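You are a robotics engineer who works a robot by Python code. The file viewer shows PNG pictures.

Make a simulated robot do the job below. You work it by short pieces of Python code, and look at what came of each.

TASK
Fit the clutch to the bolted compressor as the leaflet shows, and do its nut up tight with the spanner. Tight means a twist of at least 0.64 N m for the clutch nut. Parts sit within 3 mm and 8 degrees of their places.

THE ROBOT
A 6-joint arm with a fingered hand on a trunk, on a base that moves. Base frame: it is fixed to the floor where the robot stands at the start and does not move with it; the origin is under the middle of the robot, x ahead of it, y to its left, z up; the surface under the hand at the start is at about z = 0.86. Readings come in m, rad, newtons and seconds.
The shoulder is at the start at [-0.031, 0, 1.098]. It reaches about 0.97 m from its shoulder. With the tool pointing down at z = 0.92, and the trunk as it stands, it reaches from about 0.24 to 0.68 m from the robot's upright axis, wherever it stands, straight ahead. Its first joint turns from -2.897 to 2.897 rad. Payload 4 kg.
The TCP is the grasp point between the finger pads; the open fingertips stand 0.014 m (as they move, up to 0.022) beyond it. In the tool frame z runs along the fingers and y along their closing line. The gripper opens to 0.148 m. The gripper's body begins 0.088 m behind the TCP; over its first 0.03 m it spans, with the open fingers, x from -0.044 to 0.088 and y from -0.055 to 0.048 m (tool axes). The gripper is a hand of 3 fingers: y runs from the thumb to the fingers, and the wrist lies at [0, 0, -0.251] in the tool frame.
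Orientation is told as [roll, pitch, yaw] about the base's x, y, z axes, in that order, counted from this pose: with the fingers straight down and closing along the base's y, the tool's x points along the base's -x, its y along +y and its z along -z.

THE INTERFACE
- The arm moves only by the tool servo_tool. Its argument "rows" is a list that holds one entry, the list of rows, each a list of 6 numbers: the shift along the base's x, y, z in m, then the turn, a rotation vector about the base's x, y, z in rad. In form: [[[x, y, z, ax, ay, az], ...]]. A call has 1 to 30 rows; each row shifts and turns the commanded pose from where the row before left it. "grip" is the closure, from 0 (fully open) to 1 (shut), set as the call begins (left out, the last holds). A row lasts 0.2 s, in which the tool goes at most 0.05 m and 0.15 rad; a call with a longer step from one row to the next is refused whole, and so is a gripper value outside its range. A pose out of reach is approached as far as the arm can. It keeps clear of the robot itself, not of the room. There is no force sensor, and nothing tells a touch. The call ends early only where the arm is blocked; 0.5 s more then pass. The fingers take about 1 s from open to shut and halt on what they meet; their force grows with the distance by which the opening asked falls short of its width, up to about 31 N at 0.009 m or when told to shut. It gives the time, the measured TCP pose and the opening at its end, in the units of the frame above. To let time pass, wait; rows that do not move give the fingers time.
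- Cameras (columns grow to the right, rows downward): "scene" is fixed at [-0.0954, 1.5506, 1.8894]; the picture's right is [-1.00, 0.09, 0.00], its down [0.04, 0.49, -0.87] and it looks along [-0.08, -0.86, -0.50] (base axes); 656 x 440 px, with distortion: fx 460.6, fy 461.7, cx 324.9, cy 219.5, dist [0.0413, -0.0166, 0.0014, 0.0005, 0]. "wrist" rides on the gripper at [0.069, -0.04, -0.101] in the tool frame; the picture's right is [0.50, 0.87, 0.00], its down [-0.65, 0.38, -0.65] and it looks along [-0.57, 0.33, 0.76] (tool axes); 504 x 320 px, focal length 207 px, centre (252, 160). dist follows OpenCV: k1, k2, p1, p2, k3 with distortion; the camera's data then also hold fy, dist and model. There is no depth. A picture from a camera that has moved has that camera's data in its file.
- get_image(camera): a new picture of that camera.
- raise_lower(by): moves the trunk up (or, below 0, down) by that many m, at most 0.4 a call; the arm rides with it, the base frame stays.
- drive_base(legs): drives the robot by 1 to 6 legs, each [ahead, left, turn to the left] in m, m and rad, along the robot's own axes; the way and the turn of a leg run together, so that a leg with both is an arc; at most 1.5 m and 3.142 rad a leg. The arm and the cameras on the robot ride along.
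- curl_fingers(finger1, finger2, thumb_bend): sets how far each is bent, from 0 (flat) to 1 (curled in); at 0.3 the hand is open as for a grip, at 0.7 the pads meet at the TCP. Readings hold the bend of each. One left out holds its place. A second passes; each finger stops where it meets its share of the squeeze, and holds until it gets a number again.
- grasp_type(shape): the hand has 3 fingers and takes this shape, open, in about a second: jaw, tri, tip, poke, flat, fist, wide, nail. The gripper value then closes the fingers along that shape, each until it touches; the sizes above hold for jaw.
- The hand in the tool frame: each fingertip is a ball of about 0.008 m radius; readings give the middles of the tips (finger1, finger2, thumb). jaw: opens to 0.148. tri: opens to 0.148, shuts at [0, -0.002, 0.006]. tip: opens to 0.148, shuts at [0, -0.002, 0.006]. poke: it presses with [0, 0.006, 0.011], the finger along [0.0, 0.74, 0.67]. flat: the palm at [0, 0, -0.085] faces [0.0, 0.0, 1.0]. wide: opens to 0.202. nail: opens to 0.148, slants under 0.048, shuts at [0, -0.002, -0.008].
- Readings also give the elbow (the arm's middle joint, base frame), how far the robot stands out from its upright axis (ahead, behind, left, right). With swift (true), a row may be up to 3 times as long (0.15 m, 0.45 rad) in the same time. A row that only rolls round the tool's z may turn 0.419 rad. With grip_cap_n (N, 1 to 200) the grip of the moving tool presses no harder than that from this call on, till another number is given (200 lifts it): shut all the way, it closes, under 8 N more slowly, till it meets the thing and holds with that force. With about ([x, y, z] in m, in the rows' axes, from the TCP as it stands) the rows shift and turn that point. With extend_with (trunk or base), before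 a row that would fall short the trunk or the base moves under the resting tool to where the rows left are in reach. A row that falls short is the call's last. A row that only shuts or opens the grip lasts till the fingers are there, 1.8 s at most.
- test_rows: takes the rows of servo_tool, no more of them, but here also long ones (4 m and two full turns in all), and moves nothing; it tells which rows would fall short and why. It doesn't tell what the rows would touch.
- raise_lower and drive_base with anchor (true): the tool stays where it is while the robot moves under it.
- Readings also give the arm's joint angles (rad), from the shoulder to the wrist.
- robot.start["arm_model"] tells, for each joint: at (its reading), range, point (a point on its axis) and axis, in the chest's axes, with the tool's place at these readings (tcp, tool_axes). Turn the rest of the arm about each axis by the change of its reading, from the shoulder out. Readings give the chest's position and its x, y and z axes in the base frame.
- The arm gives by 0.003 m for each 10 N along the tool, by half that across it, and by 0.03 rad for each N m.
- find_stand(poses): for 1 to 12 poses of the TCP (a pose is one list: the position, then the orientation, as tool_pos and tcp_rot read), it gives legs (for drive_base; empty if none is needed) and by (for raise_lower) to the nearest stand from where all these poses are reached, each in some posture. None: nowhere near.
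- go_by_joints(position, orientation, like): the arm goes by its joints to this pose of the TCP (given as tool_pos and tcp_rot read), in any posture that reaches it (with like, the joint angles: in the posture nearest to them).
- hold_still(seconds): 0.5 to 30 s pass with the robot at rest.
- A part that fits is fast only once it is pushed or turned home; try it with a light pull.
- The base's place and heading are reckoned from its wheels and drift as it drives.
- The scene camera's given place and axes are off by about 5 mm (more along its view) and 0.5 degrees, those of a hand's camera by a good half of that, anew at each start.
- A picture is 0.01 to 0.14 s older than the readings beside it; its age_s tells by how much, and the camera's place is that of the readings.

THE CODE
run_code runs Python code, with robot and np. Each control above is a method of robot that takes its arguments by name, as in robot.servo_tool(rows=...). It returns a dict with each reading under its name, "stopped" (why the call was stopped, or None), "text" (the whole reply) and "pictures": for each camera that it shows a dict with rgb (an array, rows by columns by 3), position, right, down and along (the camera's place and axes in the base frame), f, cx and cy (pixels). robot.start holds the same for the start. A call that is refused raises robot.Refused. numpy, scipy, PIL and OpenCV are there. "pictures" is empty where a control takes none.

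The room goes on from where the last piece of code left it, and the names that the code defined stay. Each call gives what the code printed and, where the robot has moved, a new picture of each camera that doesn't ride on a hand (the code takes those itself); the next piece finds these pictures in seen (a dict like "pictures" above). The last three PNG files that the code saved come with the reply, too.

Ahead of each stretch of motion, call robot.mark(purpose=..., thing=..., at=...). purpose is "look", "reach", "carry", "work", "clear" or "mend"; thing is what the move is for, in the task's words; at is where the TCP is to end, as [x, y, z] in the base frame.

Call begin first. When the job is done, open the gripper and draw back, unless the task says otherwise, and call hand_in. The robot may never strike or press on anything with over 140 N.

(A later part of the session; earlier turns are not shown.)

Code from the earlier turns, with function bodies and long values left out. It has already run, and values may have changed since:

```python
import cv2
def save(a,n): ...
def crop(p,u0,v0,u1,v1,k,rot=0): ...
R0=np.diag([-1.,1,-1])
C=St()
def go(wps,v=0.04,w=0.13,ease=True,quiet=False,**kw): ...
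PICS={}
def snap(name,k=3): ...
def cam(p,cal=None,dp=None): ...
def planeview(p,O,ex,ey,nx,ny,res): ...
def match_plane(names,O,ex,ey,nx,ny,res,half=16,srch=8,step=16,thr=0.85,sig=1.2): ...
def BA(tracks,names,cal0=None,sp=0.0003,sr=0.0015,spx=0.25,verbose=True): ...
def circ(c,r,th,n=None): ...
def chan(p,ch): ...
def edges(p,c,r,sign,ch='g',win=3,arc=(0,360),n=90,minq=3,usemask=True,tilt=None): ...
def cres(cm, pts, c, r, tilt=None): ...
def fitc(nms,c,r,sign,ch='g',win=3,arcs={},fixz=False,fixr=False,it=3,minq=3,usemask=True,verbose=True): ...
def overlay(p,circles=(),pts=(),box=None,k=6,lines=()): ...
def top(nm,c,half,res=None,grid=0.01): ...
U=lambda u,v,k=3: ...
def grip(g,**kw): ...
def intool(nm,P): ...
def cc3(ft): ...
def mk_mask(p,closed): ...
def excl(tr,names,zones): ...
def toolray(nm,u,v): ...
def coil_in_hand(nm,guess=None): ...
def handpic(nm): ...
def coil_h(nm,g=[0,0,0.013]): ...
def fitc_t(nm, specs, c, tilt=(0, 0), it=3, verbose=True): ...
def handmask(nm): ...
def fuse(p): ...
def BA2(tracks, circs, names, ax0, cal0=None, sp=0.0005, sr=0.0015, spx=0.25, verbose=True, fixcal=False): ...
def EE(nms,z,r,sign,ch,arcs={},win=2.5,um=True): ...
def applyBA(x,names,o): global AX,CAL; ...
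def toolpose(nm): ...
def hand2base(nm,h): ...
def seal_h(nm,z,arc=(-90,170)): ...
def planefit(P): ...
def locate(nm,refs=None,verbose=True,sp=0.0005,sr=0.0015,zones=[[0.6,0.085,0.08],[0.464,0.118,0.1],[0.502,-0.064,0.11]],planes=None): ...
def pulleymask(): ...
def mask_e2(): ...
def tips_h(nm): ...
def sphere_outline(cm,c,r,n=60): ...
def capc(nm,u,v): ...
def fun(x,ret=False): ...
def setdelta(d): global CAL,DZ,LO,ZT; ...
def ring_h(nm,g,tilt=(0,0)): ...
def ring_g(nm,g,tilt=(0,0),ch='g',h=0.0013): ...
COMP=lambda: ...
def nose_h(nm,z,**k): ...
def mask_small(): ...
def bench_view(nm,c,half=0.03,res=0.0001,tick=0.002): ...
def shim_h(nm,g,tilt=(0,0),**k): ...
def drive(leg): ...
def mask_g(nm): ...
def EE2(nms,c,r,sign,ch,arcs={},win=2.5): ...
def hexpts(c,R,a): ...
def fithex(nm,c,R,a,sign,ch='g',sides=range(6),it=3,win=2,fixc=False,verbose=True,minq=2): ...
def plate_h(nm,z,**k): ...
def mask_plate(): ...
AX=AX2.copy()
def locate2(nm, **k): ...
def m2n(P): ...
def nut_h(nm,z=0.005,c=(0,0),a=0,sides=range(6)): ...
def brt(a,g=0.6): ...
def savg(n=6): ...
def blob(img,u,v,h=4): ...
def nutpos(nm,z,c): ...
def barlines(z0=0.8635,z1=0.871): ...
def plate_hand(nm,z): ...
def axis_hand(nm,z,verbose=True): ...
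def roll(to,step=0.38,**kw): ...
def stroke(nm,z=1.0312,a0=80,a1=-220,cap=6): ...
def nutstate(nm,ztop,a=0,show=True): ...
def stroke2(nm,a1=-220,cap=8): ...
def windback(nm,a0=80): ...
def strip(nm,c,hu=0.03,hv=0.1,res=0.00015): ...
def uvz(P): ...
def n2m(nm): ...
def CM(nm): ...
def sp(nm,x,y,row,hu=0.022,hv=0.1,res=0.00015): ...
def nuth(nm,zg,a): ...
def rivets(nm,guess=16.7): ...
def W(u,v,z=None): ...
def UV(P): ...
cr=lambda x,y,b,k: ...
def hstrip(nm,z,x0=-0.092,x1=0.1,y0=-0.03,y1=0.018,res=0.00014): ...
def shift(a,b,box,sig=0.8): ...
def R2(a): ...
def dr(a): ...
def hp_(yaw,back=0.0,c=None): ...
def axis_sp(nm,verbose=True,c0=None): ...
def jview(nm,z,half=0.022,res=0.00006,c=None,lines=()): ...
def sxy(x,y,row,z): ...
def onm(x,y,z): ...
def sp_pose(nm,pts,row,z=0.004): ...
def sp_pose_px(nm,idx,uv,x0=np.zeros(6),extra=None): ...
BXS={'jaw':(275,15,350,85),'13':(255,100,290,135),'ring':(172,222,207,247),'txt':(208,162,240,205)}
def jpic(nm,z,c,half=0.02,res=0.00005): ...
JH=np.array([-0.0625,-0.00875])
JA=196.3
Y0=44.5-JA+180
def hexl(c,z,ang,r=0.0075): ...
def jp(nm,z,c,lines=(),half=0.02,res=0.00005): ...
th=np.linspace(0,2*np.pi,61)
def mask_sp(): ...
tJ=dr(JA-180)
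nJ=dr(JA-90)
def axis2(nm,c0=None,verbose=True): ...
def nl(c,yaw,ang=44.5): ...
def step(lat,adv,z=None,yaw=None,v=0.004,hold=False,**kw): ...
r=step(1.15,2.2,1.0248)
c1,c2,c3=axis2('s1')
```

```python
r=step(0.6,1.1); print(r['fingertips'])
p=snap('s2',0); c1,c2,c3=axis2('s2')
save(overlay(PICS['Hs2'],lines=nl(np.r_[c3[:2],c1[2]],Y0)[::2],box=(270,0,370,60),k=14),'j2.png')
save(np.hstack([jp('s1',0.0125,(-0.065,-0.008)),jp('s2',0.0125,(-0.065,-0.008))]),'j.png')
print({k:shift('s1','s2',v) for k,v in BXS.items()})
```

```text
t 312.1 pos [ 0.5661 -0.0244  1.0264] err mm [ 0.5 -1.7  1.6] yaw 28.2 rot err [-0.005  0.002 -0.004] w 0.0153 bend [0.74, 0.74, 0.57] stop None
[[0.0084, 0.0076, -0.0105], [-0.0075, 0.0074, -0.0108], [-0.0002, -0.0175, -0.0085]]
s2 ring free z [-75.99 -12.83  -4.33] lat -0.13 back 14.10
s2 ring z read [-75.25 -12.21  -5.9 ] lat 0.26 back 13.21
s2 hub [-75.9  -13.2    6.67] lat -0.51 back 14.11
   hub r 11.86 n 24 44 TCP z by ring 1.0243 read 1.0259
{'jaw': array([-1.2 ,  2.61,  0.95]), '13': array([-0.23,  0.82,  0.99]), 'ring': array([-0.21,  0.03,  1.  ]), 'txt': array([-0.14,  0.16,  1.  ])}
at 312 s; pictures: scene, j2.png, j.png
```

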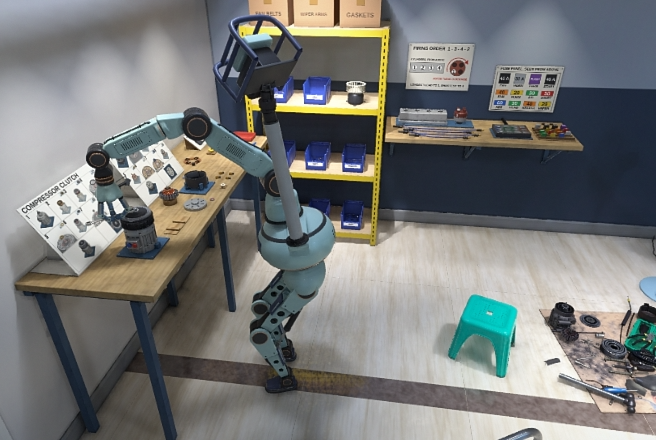

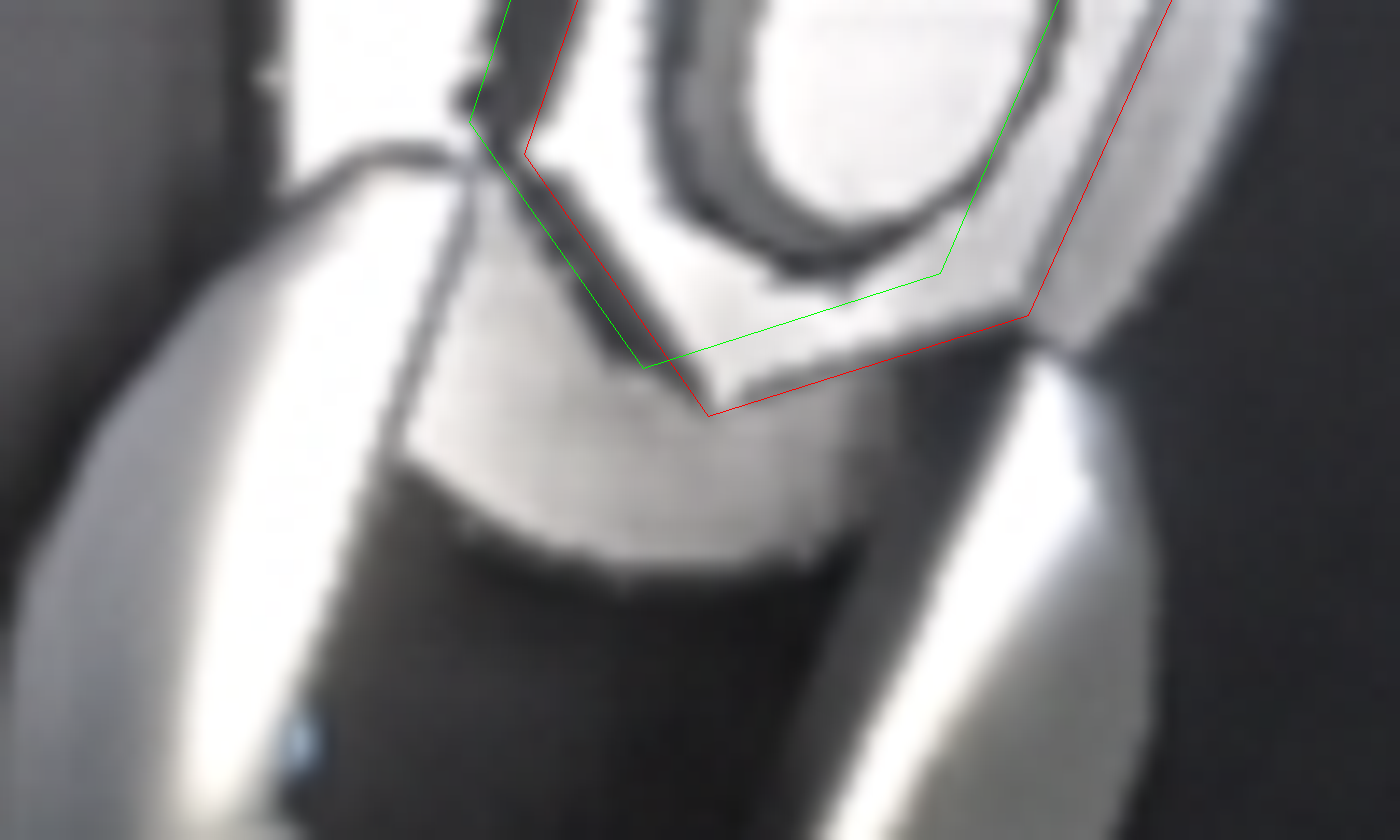

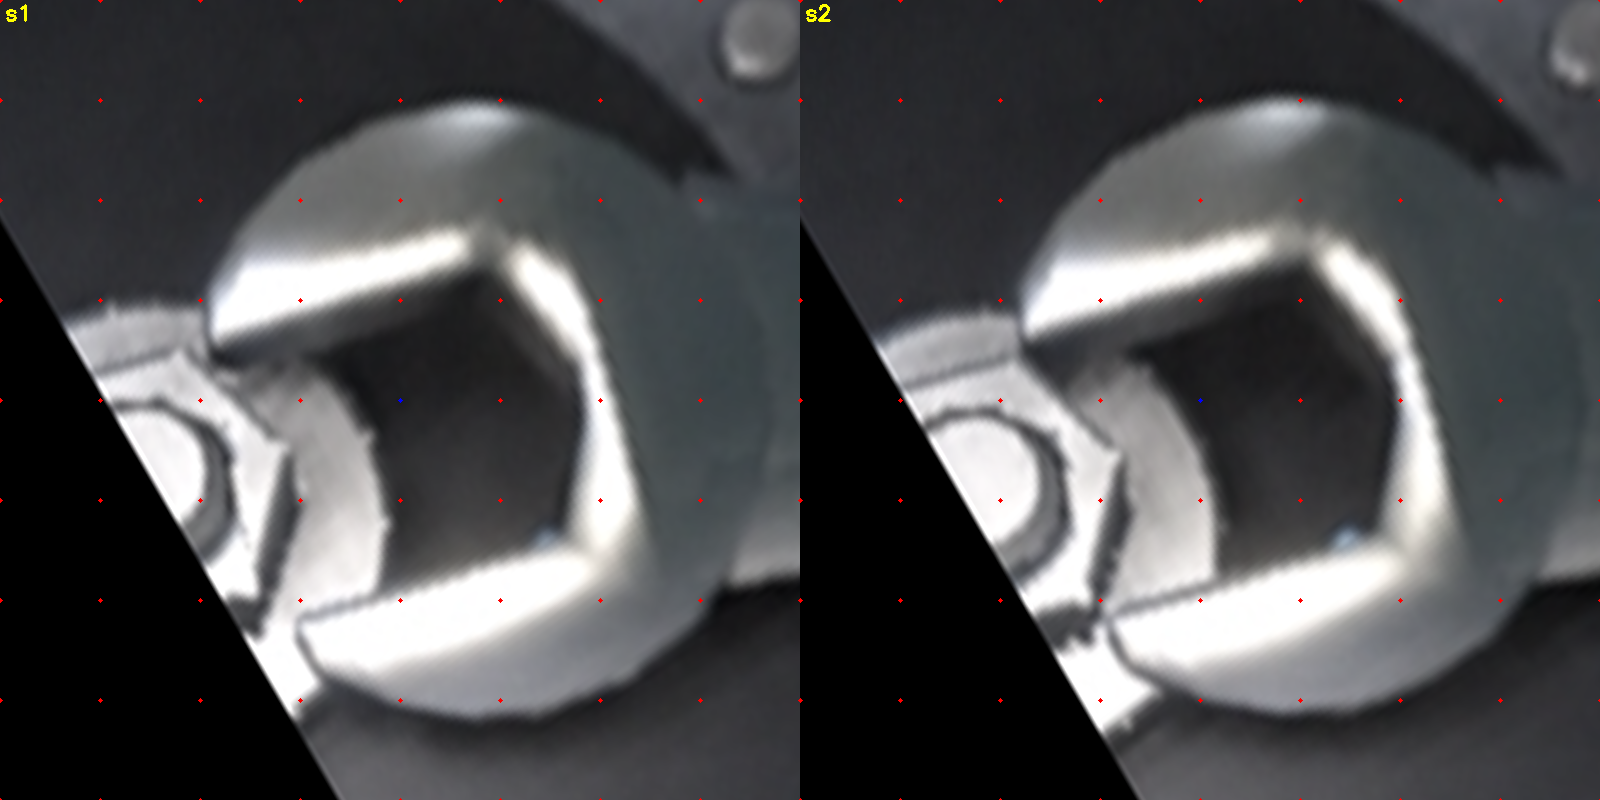

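```python
for n in ['o4','o5','o6','o7','o8','o9','o10','o11']:
    p=PICS[n]; print(n,np.round(p['cmd'][0],4),round(np.degrees(p['cmd'][1]),1),p['rd']['tool_pos'],p['rd']['t'],p['rd']['fingertips'])
rows=[np.hstack([jp(n,0.0046,(-0.068,-0.010),half=0.02,res=0.0001) for n in ns]) for ns in(['o4','o5','o6','o7'],['o8','o9','o10','o11'])]
save(np.vstack(rows),'j.png')
def gam(a,g=0.55): return (255*(a/255.)**g).astype(np.uint8)
save(gam(crop(PICS['s2'],285,0,365,45,18)),'j2.png')
```

```text
o4 [ 0.5776 -0.2131  0.8605] 5.6 [0.5778, -0.2138, 0.8618] 262.0 [[0.0191, 0.0108, -0.0074], [-0.018, 0.0107, -0.0077], [-0.0002, -0.0212, -0.0089]]
o5 [ 0.5705 -0.1952  0.8595] 64.2 [0.5713, -0.1957, 0.8593] 265.0 [[0.0195, 0.0115, -0.0083], [-0.0213, 0.0125, -0.0077], [-0.0002, -0.0235, -0.0074]]
o6 [ 0.5705 -0.1952  0.8595] 64.2 [0.5696, -0.1955, 0.8608] 266.6 [[0.0054, 0.0038, -0.0073], [-0.0084, 0.0043, -0.0075], [0.0001, -0.021, -0.0079]]
o7 [ 0.5705 -0.1952  0.8675] 64.2 [0.5706, -0.1957, 0.8659] 267.8 [[0.005, 0.0043, -0.0072], [-0.0077, 0.0036, -0.0079], [-0.0001, -0.0191, -0.0079]]
o8 [ 0.3998 -0.2463  0.8765] -13.4 [0.4007, -0.2469, 0.8756] 272.0 [[0.005, 0.0043, -0.0072], [-0.0077, 0.0036, -0.0079], [-0.0001, -0.0191, -0.0079]]
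o9 [ 0.3998 -0.2463  0.8765] -13.4 [0.4005, -0.2469, 0.8757] 272.7 [[0.005, 0.0043, -0.0072], [-0.0077, 0.0036, -0.0079], [-0.0001, -0.0191, -0.0079]]
o10 [ 0.3998 -0.2463  0.8765] -13.4 [0.4006, -0.2469, 0.8757] 274.2 [[0.005, 0.0043, -0.0072], [-0.0077, 0.0036, -0.0079], [-0.0001, -0.0191, -0.0079]]
o11 [ 0.3998 -0.2463  0.8765] -13.4 [0.4006, -0.2469, 0.8757] 275.3 [[0.005, 0.0043, -0.0072], [-0.0077, 0.0036, -0.0079], [-0.0001, -0.0191, -0.0079]]
at 312 s; pictures: j.png, j2.png
```

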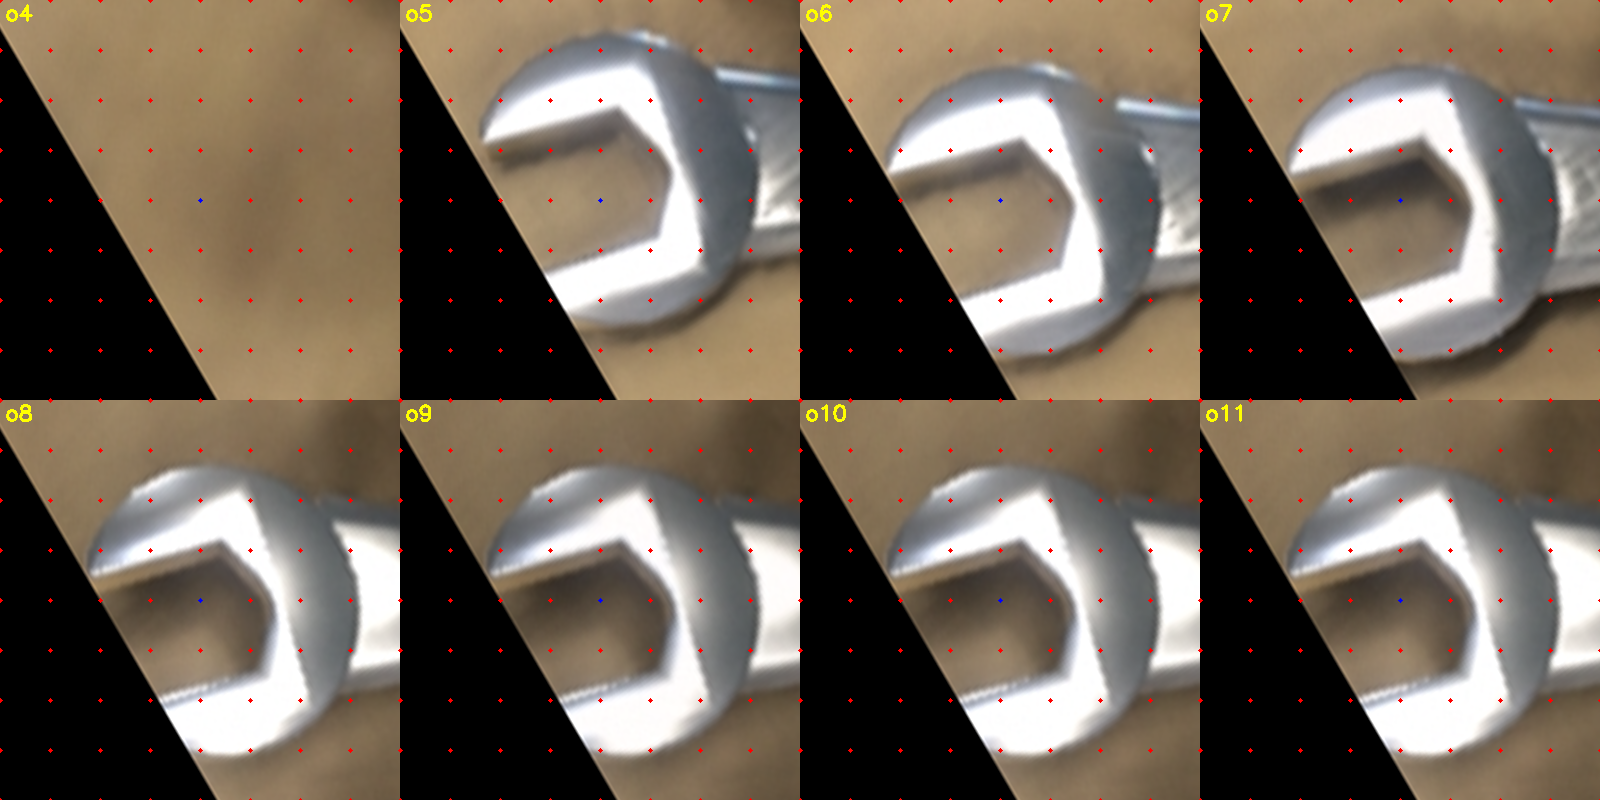

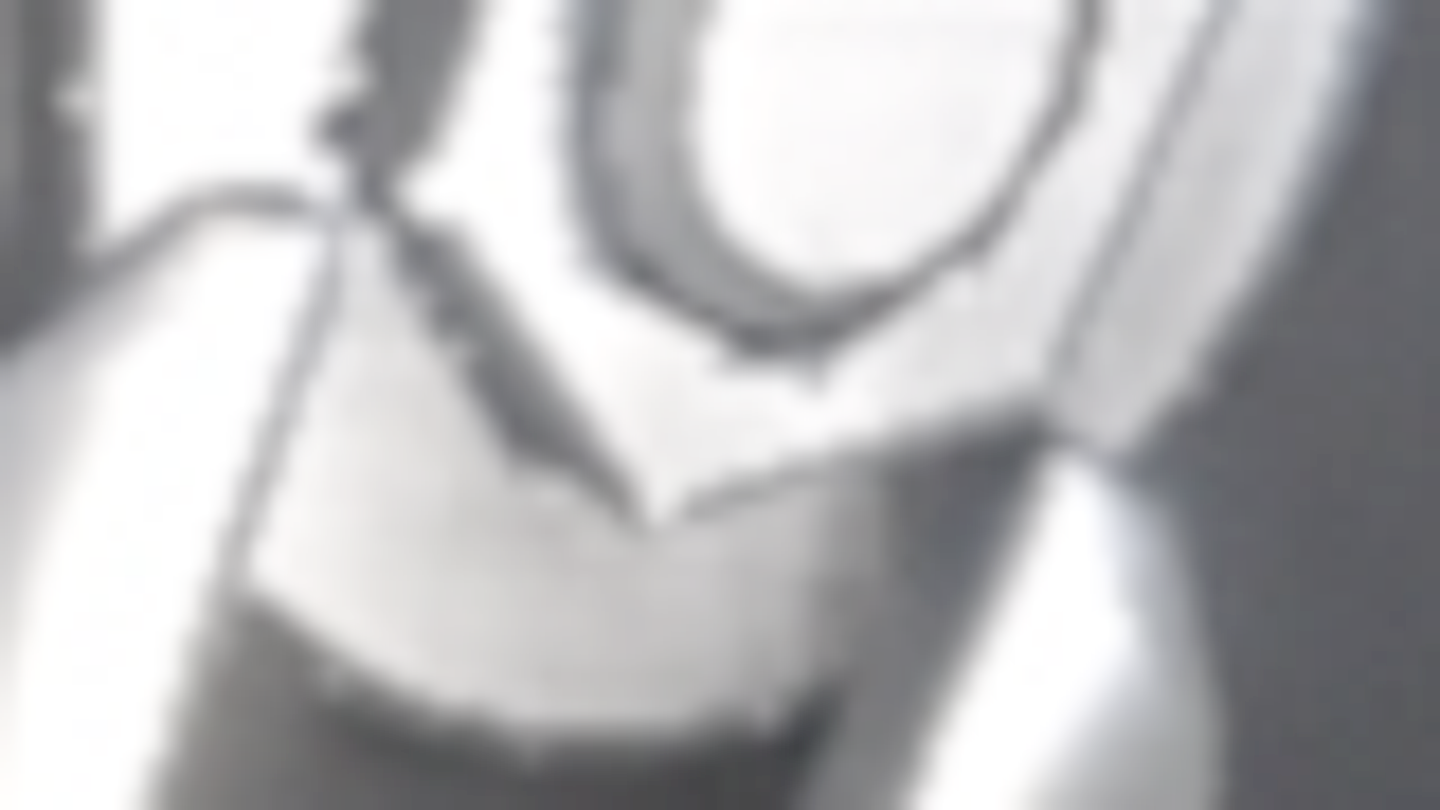

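```python
r=step(0.9,0.6); print(r['fingertips'])
p=snap('s3',0); c1,c2,c3=axis2('s3')
save(np.hstack([jp('s2',0.0135,(-0.065,-0.008)),jp('s3',0.0135,(-0.065,-0.008))]),'j.png')
save(gam(crop(PICS['s3'],285,0,365,45,18)),'j2.png')
print({k:shift('s1','s3',v) for k,v in BXS.items()})
```

```text
t 312.7 pos [ 0.5656 -0.024   1.026 ] err mm [ 1.1 -1.5  1.2] yaw 28.2 rot err [-0.003  0.002 -0.003] w 0.0153 bend [0.74, 0.74, 0.57] stop None
[[0.0084, 0.0076, -0.0105], [-0.0075, 0.0074, -0.0108], [-0.0002, -0.0175, -0.0085]]
s3 ring free z [-75.77 -13.43  -3.96] lat -0.77 back 14.05
s3 ring z read [-75.08 -12.78  -5.48] lat -0.34 back 13.20
s3 hub [-75.68 -13.89   7.04] lat -1.24 back 14.10
   hub r 11.92 n 26 45 TCP z by ring 1.0240 read 1.0255
{'jaw': array([-2.43,  2.52,  0.95]), '13': array([-0.72,  0.93,  0.99]), 'ring': array([ 0.42, -0.38,  0.99]), 'txt': array([0.04, 0.25, 0.99])}
at 313 s; pictures: scene, j.png, j2.png
```

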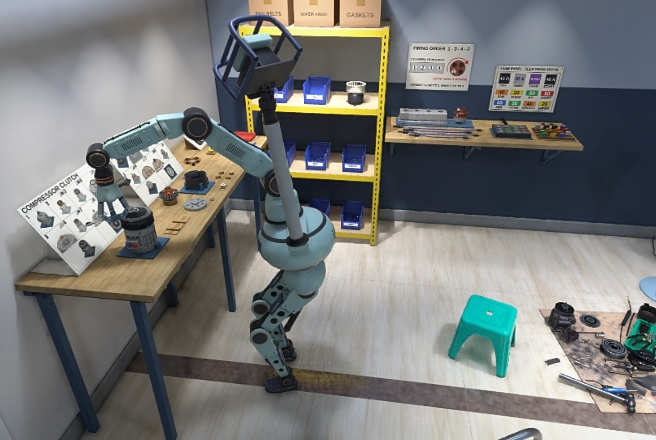

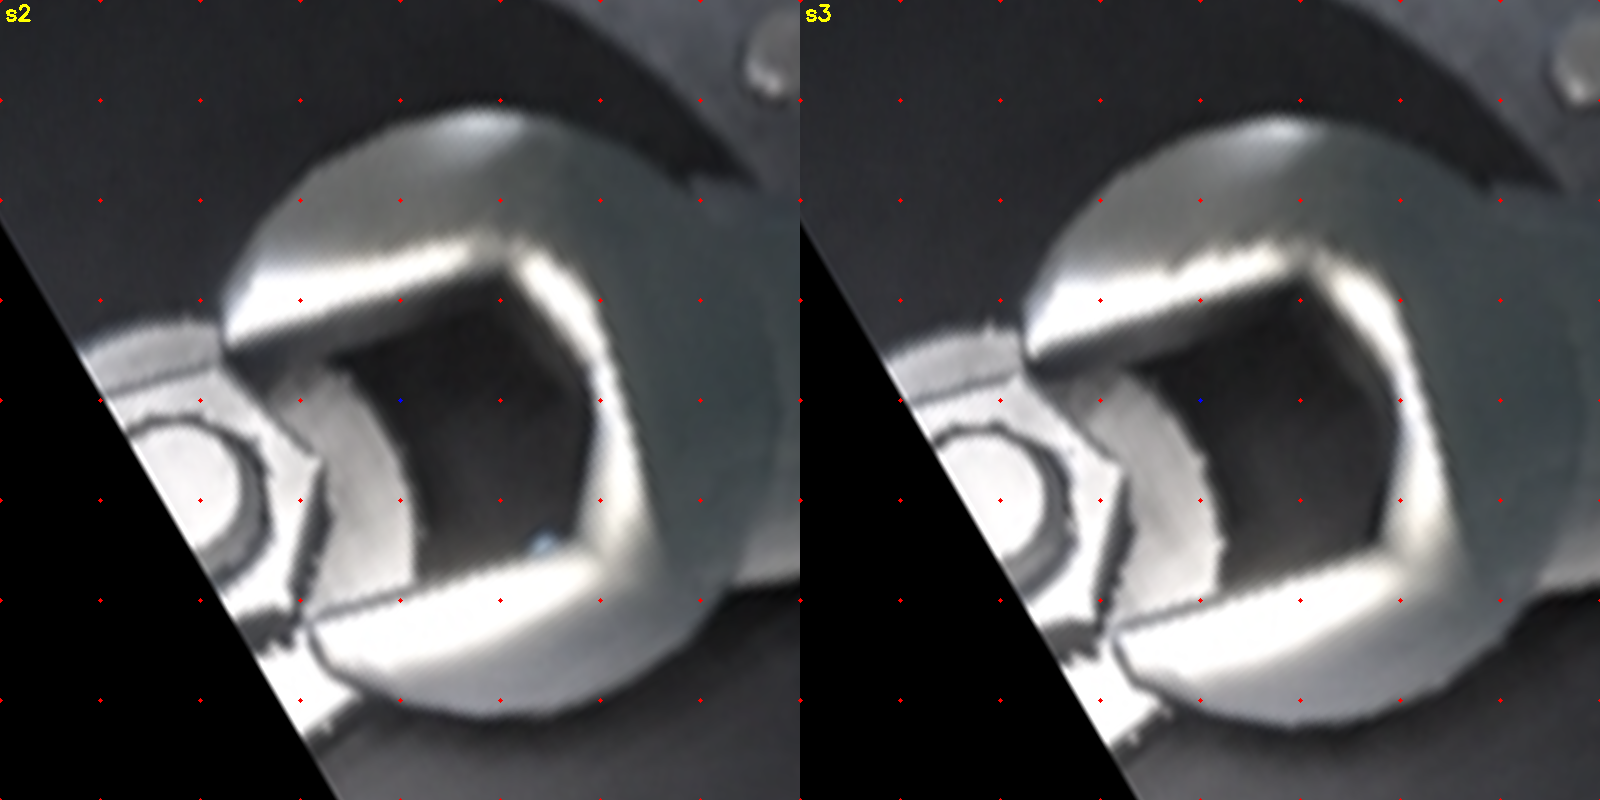

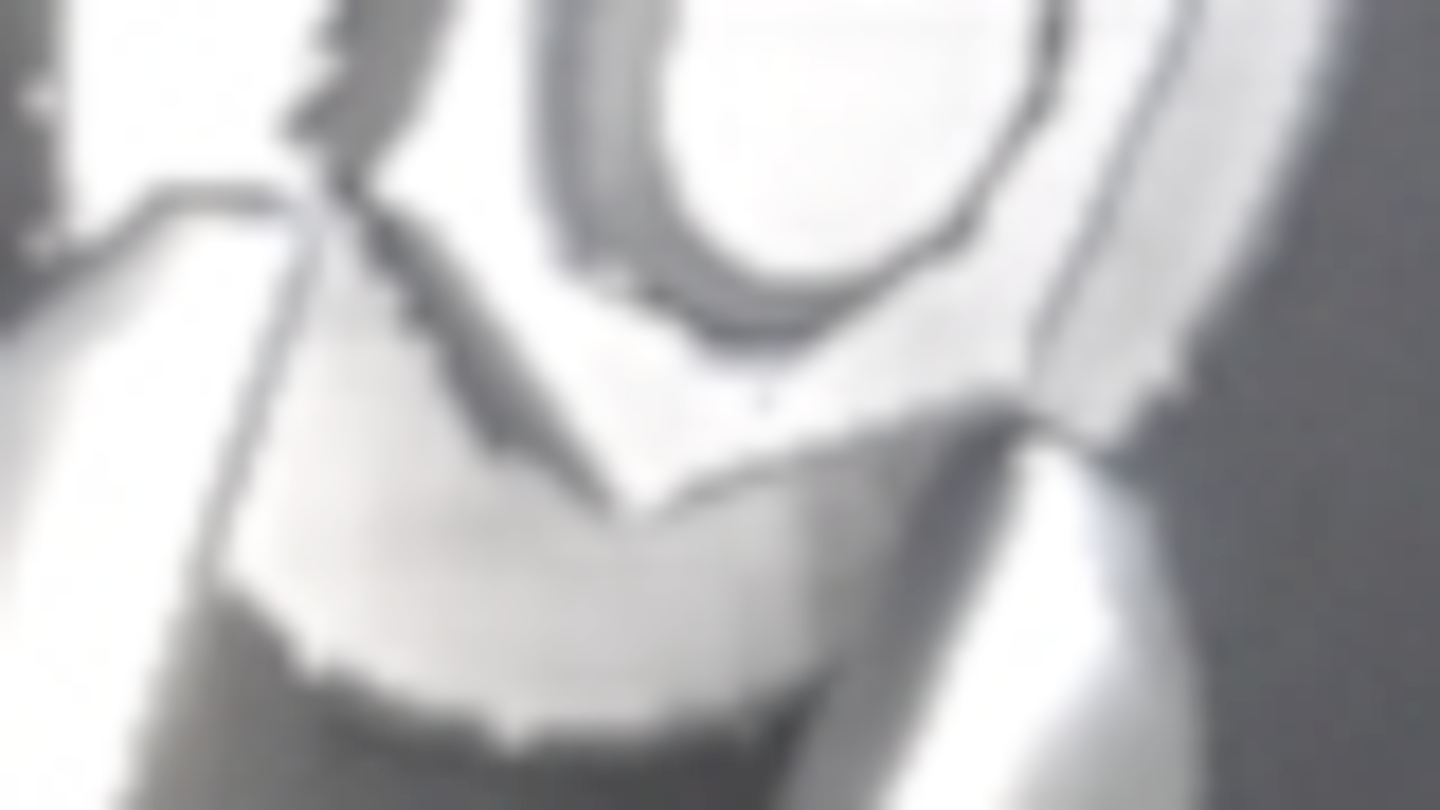

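```python
r=step(0.9,-0.5); print(r['fingertips'])
p=snap('s4',0); c1,c2,c3=axis2('s4')
save(np.hstack([jp('s3',0.0135,(-0.065,-0.008)),jp('s4',0.0135,(-0.065,-0.008))]),'j.png')
save(gam(crop(PICS['s4'],285,0,365,45,18)),'j2.png')
BXS['head']=(272,55,345,90)
print({k:shift('s1','s4',v) for k,v in BXS.items()})
```

```text
t 313.2 pos [ 0.5646 -0.023   1.0241] err mm [ 0.3 -1.5 -0.7] yaw 28.2 rot err [-0.003  0.002 -0.003] w 0.0153 bend [0.74, 0.74, 0.57] stop None
[[0.0084, 0.0076, -0.0105], [-0.0075, 0.0074, -0.0108], [-0.0002, -0.0175, -0.0085]]
s4 ring free z [-75.59 -14.01  -4.68] lat -1.38 back 14.04
s4 ring z read [-75.6  -14.04  -4.64] lat -1.40 back 14.06
s4 hub [-75.59 -14.52   6.32] lat -1.87 back 14.18
   hub r 11.94 n 23 42 TCP z by ring 1.0247 read 1.0246
{'jaw': array([-3.92,  1.38,  0.94]), '13': array([-1.56,  0.98,  0.99]), 'ring': array([0.25, 0.32, 0.94]), 'txt': array([0.46, 0.27, 0.99]), 'head': array([-3.28,  0.6 ,  0.99])}
at 313 s; pictures: scene, j.png, j2.png
```

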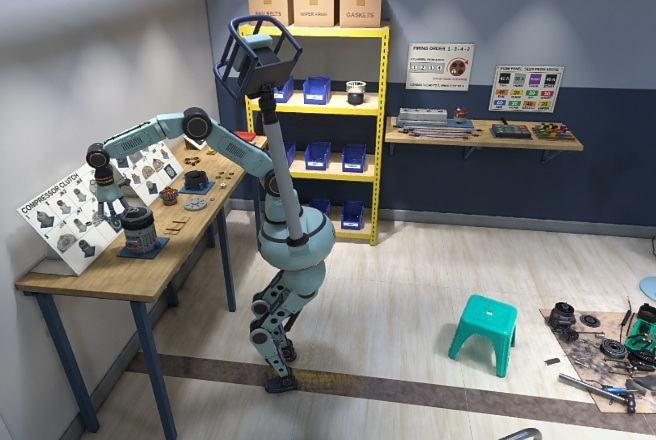

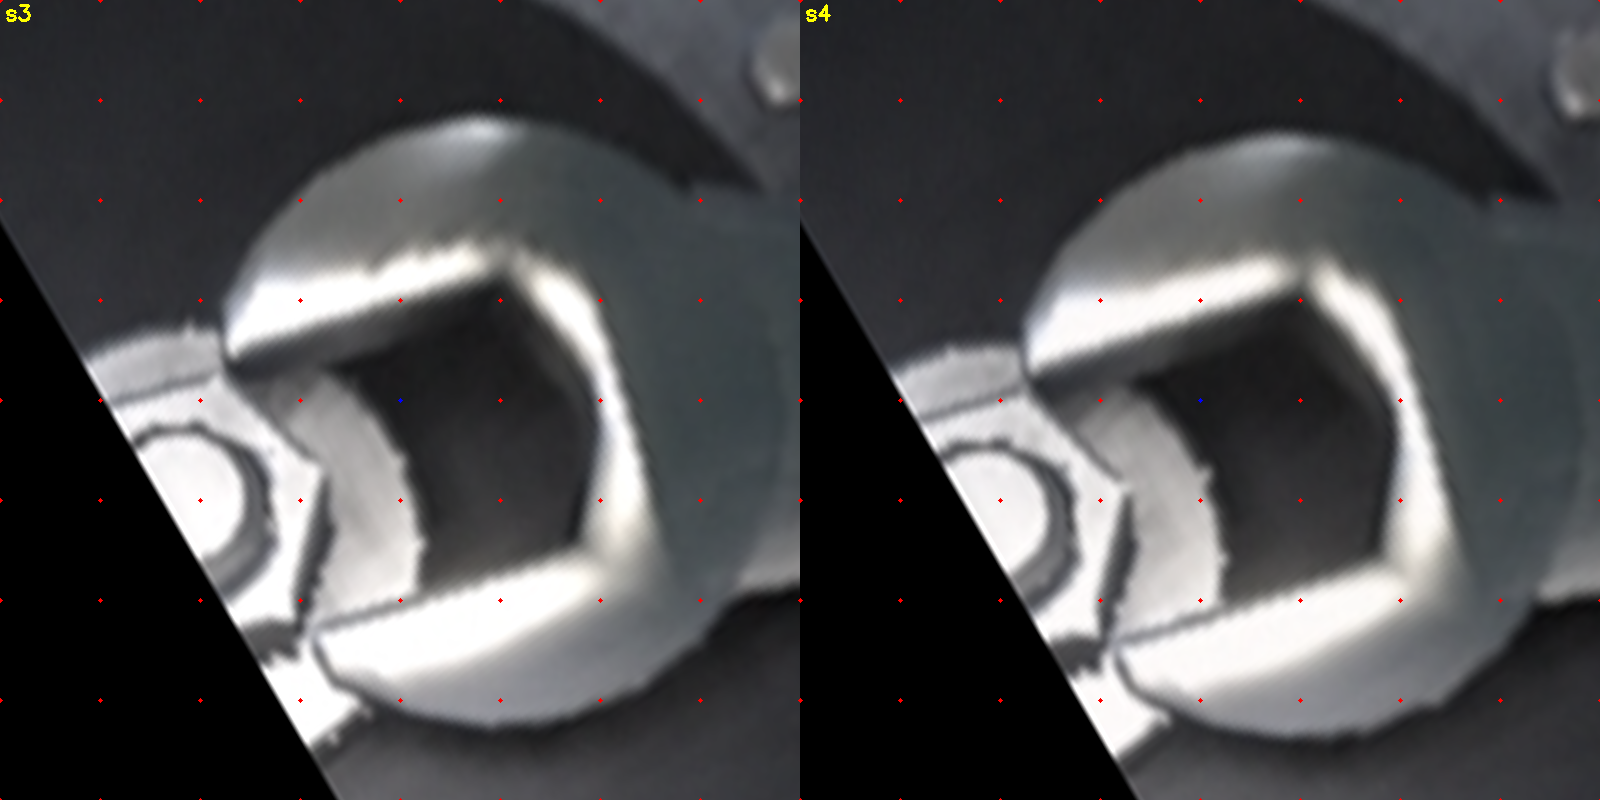

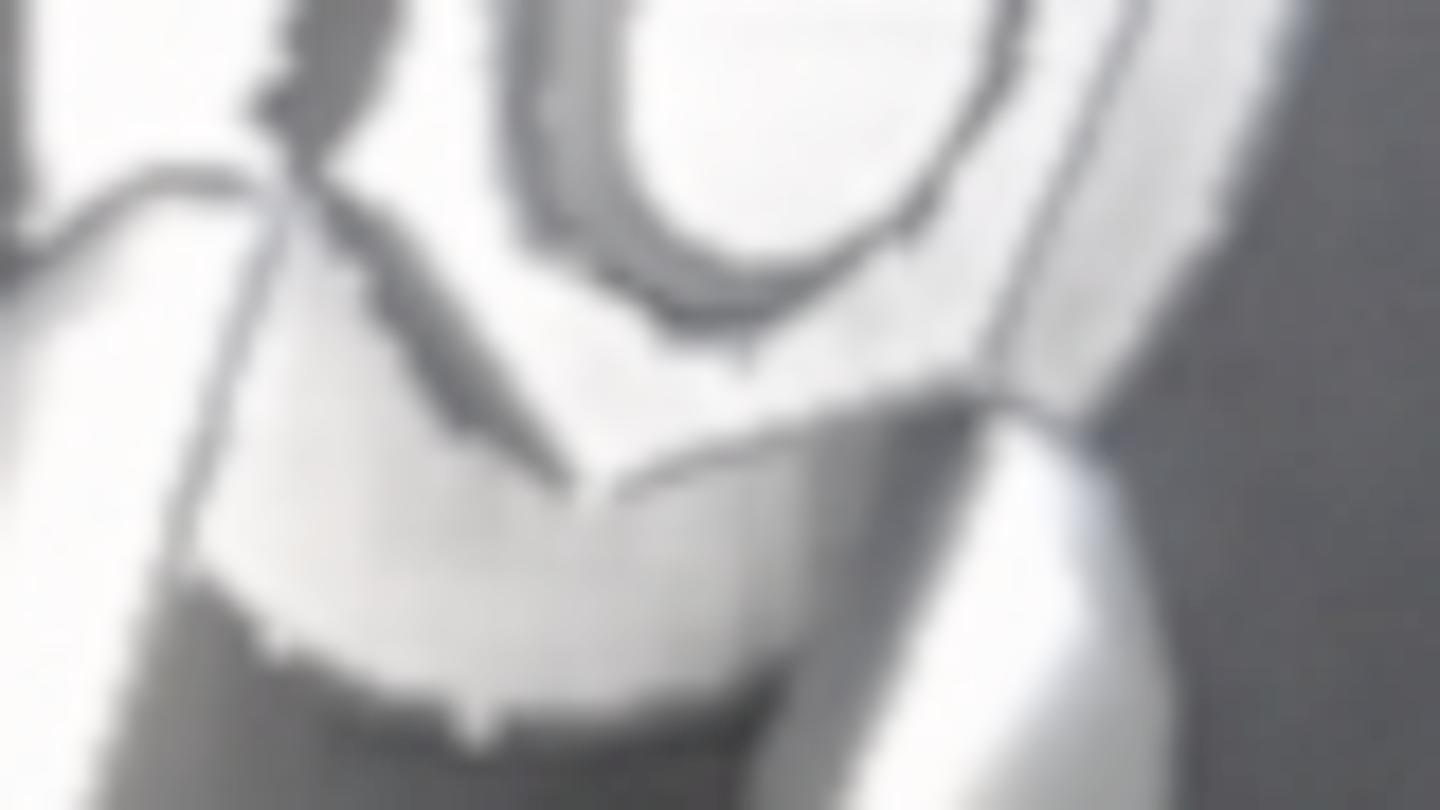

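```python
for n in ['p0','p1','p2','p3','p4','p5']:
    p=PICS[n]; print(n,np.round(p['cmd'][0],4),round(np.degrees(p['cmd'][1]),1),p['rd']['tool_pos'],p['rd']['t'],p['rd']['fingertips'])
rows=[np.hstack([gam(jp(n,0.0046,(-0.072,-0.010),half=0.02,res=0.00008),0.7) for n in ns]) for ns in(['p0','p1','p2'],['p3','p4','p5'])]
save(np.vstack(rows),'j.png')
save(np.vstack([hstrip(n,0.0112) for n in('r3','s1','s4')]),'hs.png')
```

```text
p0 [ 0.5707 -0.0166  1.042 ] 29.3 [0.5694, -0.0168, 1.0412] 279.2 [[0.005, 0.0043, -0.0072], [-0.0077, 0.0036, -0.0079], [-0.0001, -0.0191, -0.0079]]
p1 [ 0.5644 -0.0221  1.0334] 29.3 [0.5666, -0.0202, 1.034] 281.1 [[0.0043, 0.005, -0.0079], [-0.0074, 0.005, -0.0071], [-0.0001, -0.0191, -0.0079]]
p2 [ 0.5679 -0.0186  1.0334] 29.3 [0.5676, -0.0187, 1.0345] 282.1 [[0.0042, 0.003, -0.0088], [-0.0068, 0.0028, -0.0095], [-0.0008, -0.019, -0.0074]]
p3 [ 0.5679 -0.0186  1.0334] 29.3 [0.5675, -0.0187, 1.0346] 282.6 [[0.0042, 0.0024, -0.0093], [-0.0066, 0.003, -0.0111], [0.0, -0.0193, -0.007]]
p4 [ 0.5181 -0.0953  1.0314] 29.3 [0.5184, -0.0951, 1.031] 284.1 [[0.0041, -0.0003, -0.0099], [-0.0055, 0.0008, -0.011], [0.0003, -0.0163, -0.0076]]
p5 [ 0.5169 -0.2775  0.876 ] 29.3 [0.5173, -0.2785, 0.8753] 287.4 [[0.0039, 0.0001, -0.0091], [-0.0059, 0.0002, -0.009], [-0.0005, -0.0147, -0.0078]]
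at 313 s; pictures: j.png, hs.png
```

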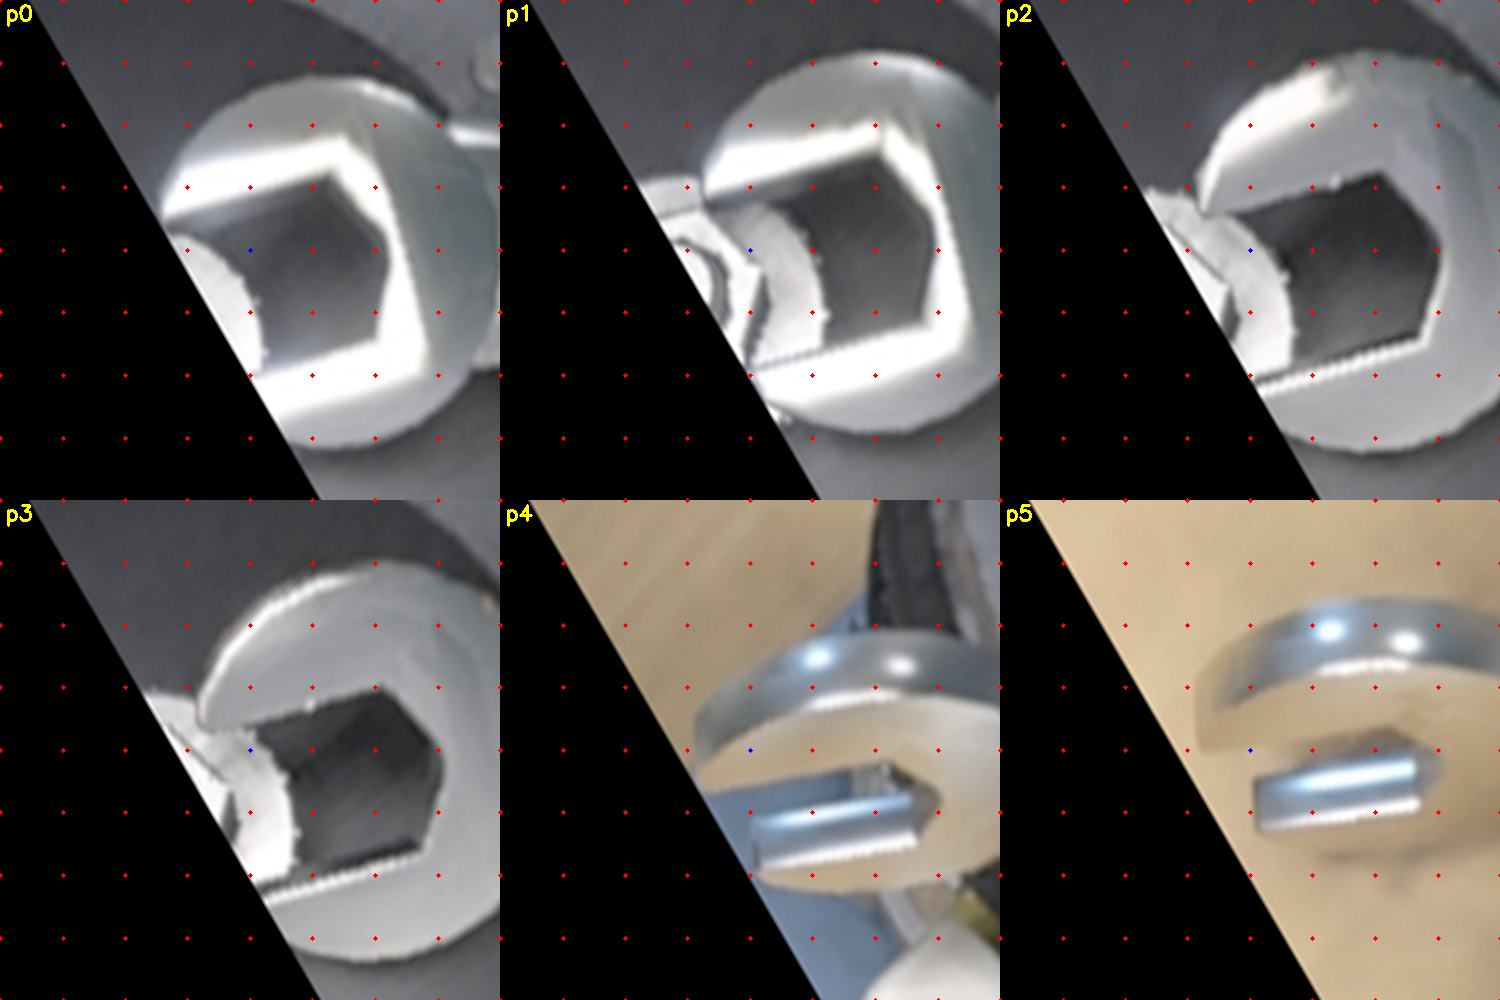

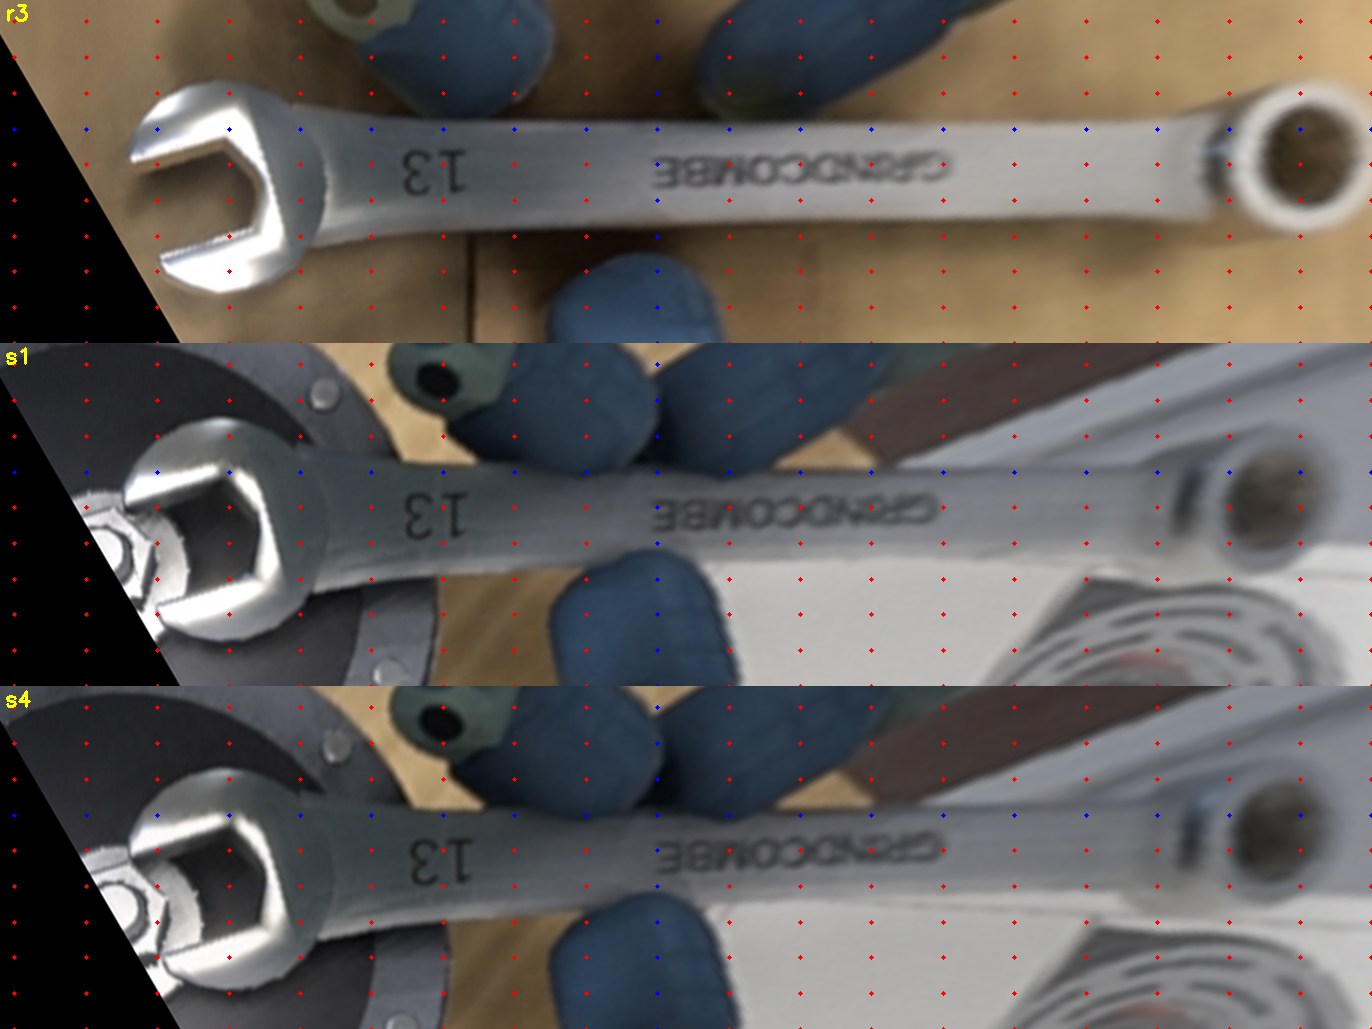

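```python
def about(cn,lat,adv,yaws,z=None,v=0.004,w=0.05,**kw):
    # cn: the nut's centre in the hand frame now; lat/adv/yaws: lists of cumulative hand shifts (mm) and yaws
    y0=np.degrees(C.yaw); piv=C.p[:2]+R2(y0)@cn; wp=[]
    for i,(l,a,y) in enumerate(zip(lat,adv,yaws)):
        wp.append((np.r_[piv-R2(y)@(cn-nJ*l*1e-3+tJ*a*1e-3),C.p[2] if z is None else z[i]],y))
    return go(wp,v=v,w=w,**kw)
r=about(c3[:2],[-0.2,-0.4,-0.6],[-1.8,-2.0,-2.0],[Y0,Y0+5,Y0+10],v=0.003); print(r['fingertips'])
p=snap('s5',0); c1,c2,c3=axis2('s5')
save(np.hstack([jp('s4',0.0132,(-0.065,-0.008)),jp('s5',0.0132,(-0.065,-0.008))]),'j.png')
save(gam(crop(PICS['s5'],285,0,365,45,18)),'j2.png')
print({k:shift('s1','s5',v) for k,v in BXS.items()})
```

```text
t 314.9 pos [ 0.5557 -0.0107  1.0238] err mm [-0.9 -0.1 -1. ] yaw 38.2 rot err [ 0.003  0.001 -0.006] w 0.0153 bend [0.74, 0.74, 0.57] stop None
[[0.0084, 0.0076, -0.0105], [-0.0075, 0.0074, -0.0108], [-0.0002, -0.0175, -0.0085]]
s5 ring free z [-77.23 -15.24  -4.18] lat -2.10 back 15.96
s5 ring z read [-76.93 -14.97  -4.81] lat -1.92 back 15.59
s5 hub [-77.24 -15.59   6.82] lat -2.43 back 16.07
   hub r 11.97 n 23 43 TCP z by ring 1.0242 read 1.0248
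{'jaw': array([0.17, 0.89, 0.92]), '13': array([-0.38,  0.52,  0.94]), 'ring': array([ 2.14, -1.29,  0.4 ]), 'txt': array([ 0.99, -0.29,  0.93]), 'head': array([0.34, 0.91, 0.92])}
at 315 s; pictures: scene, j.png, j2.png
```

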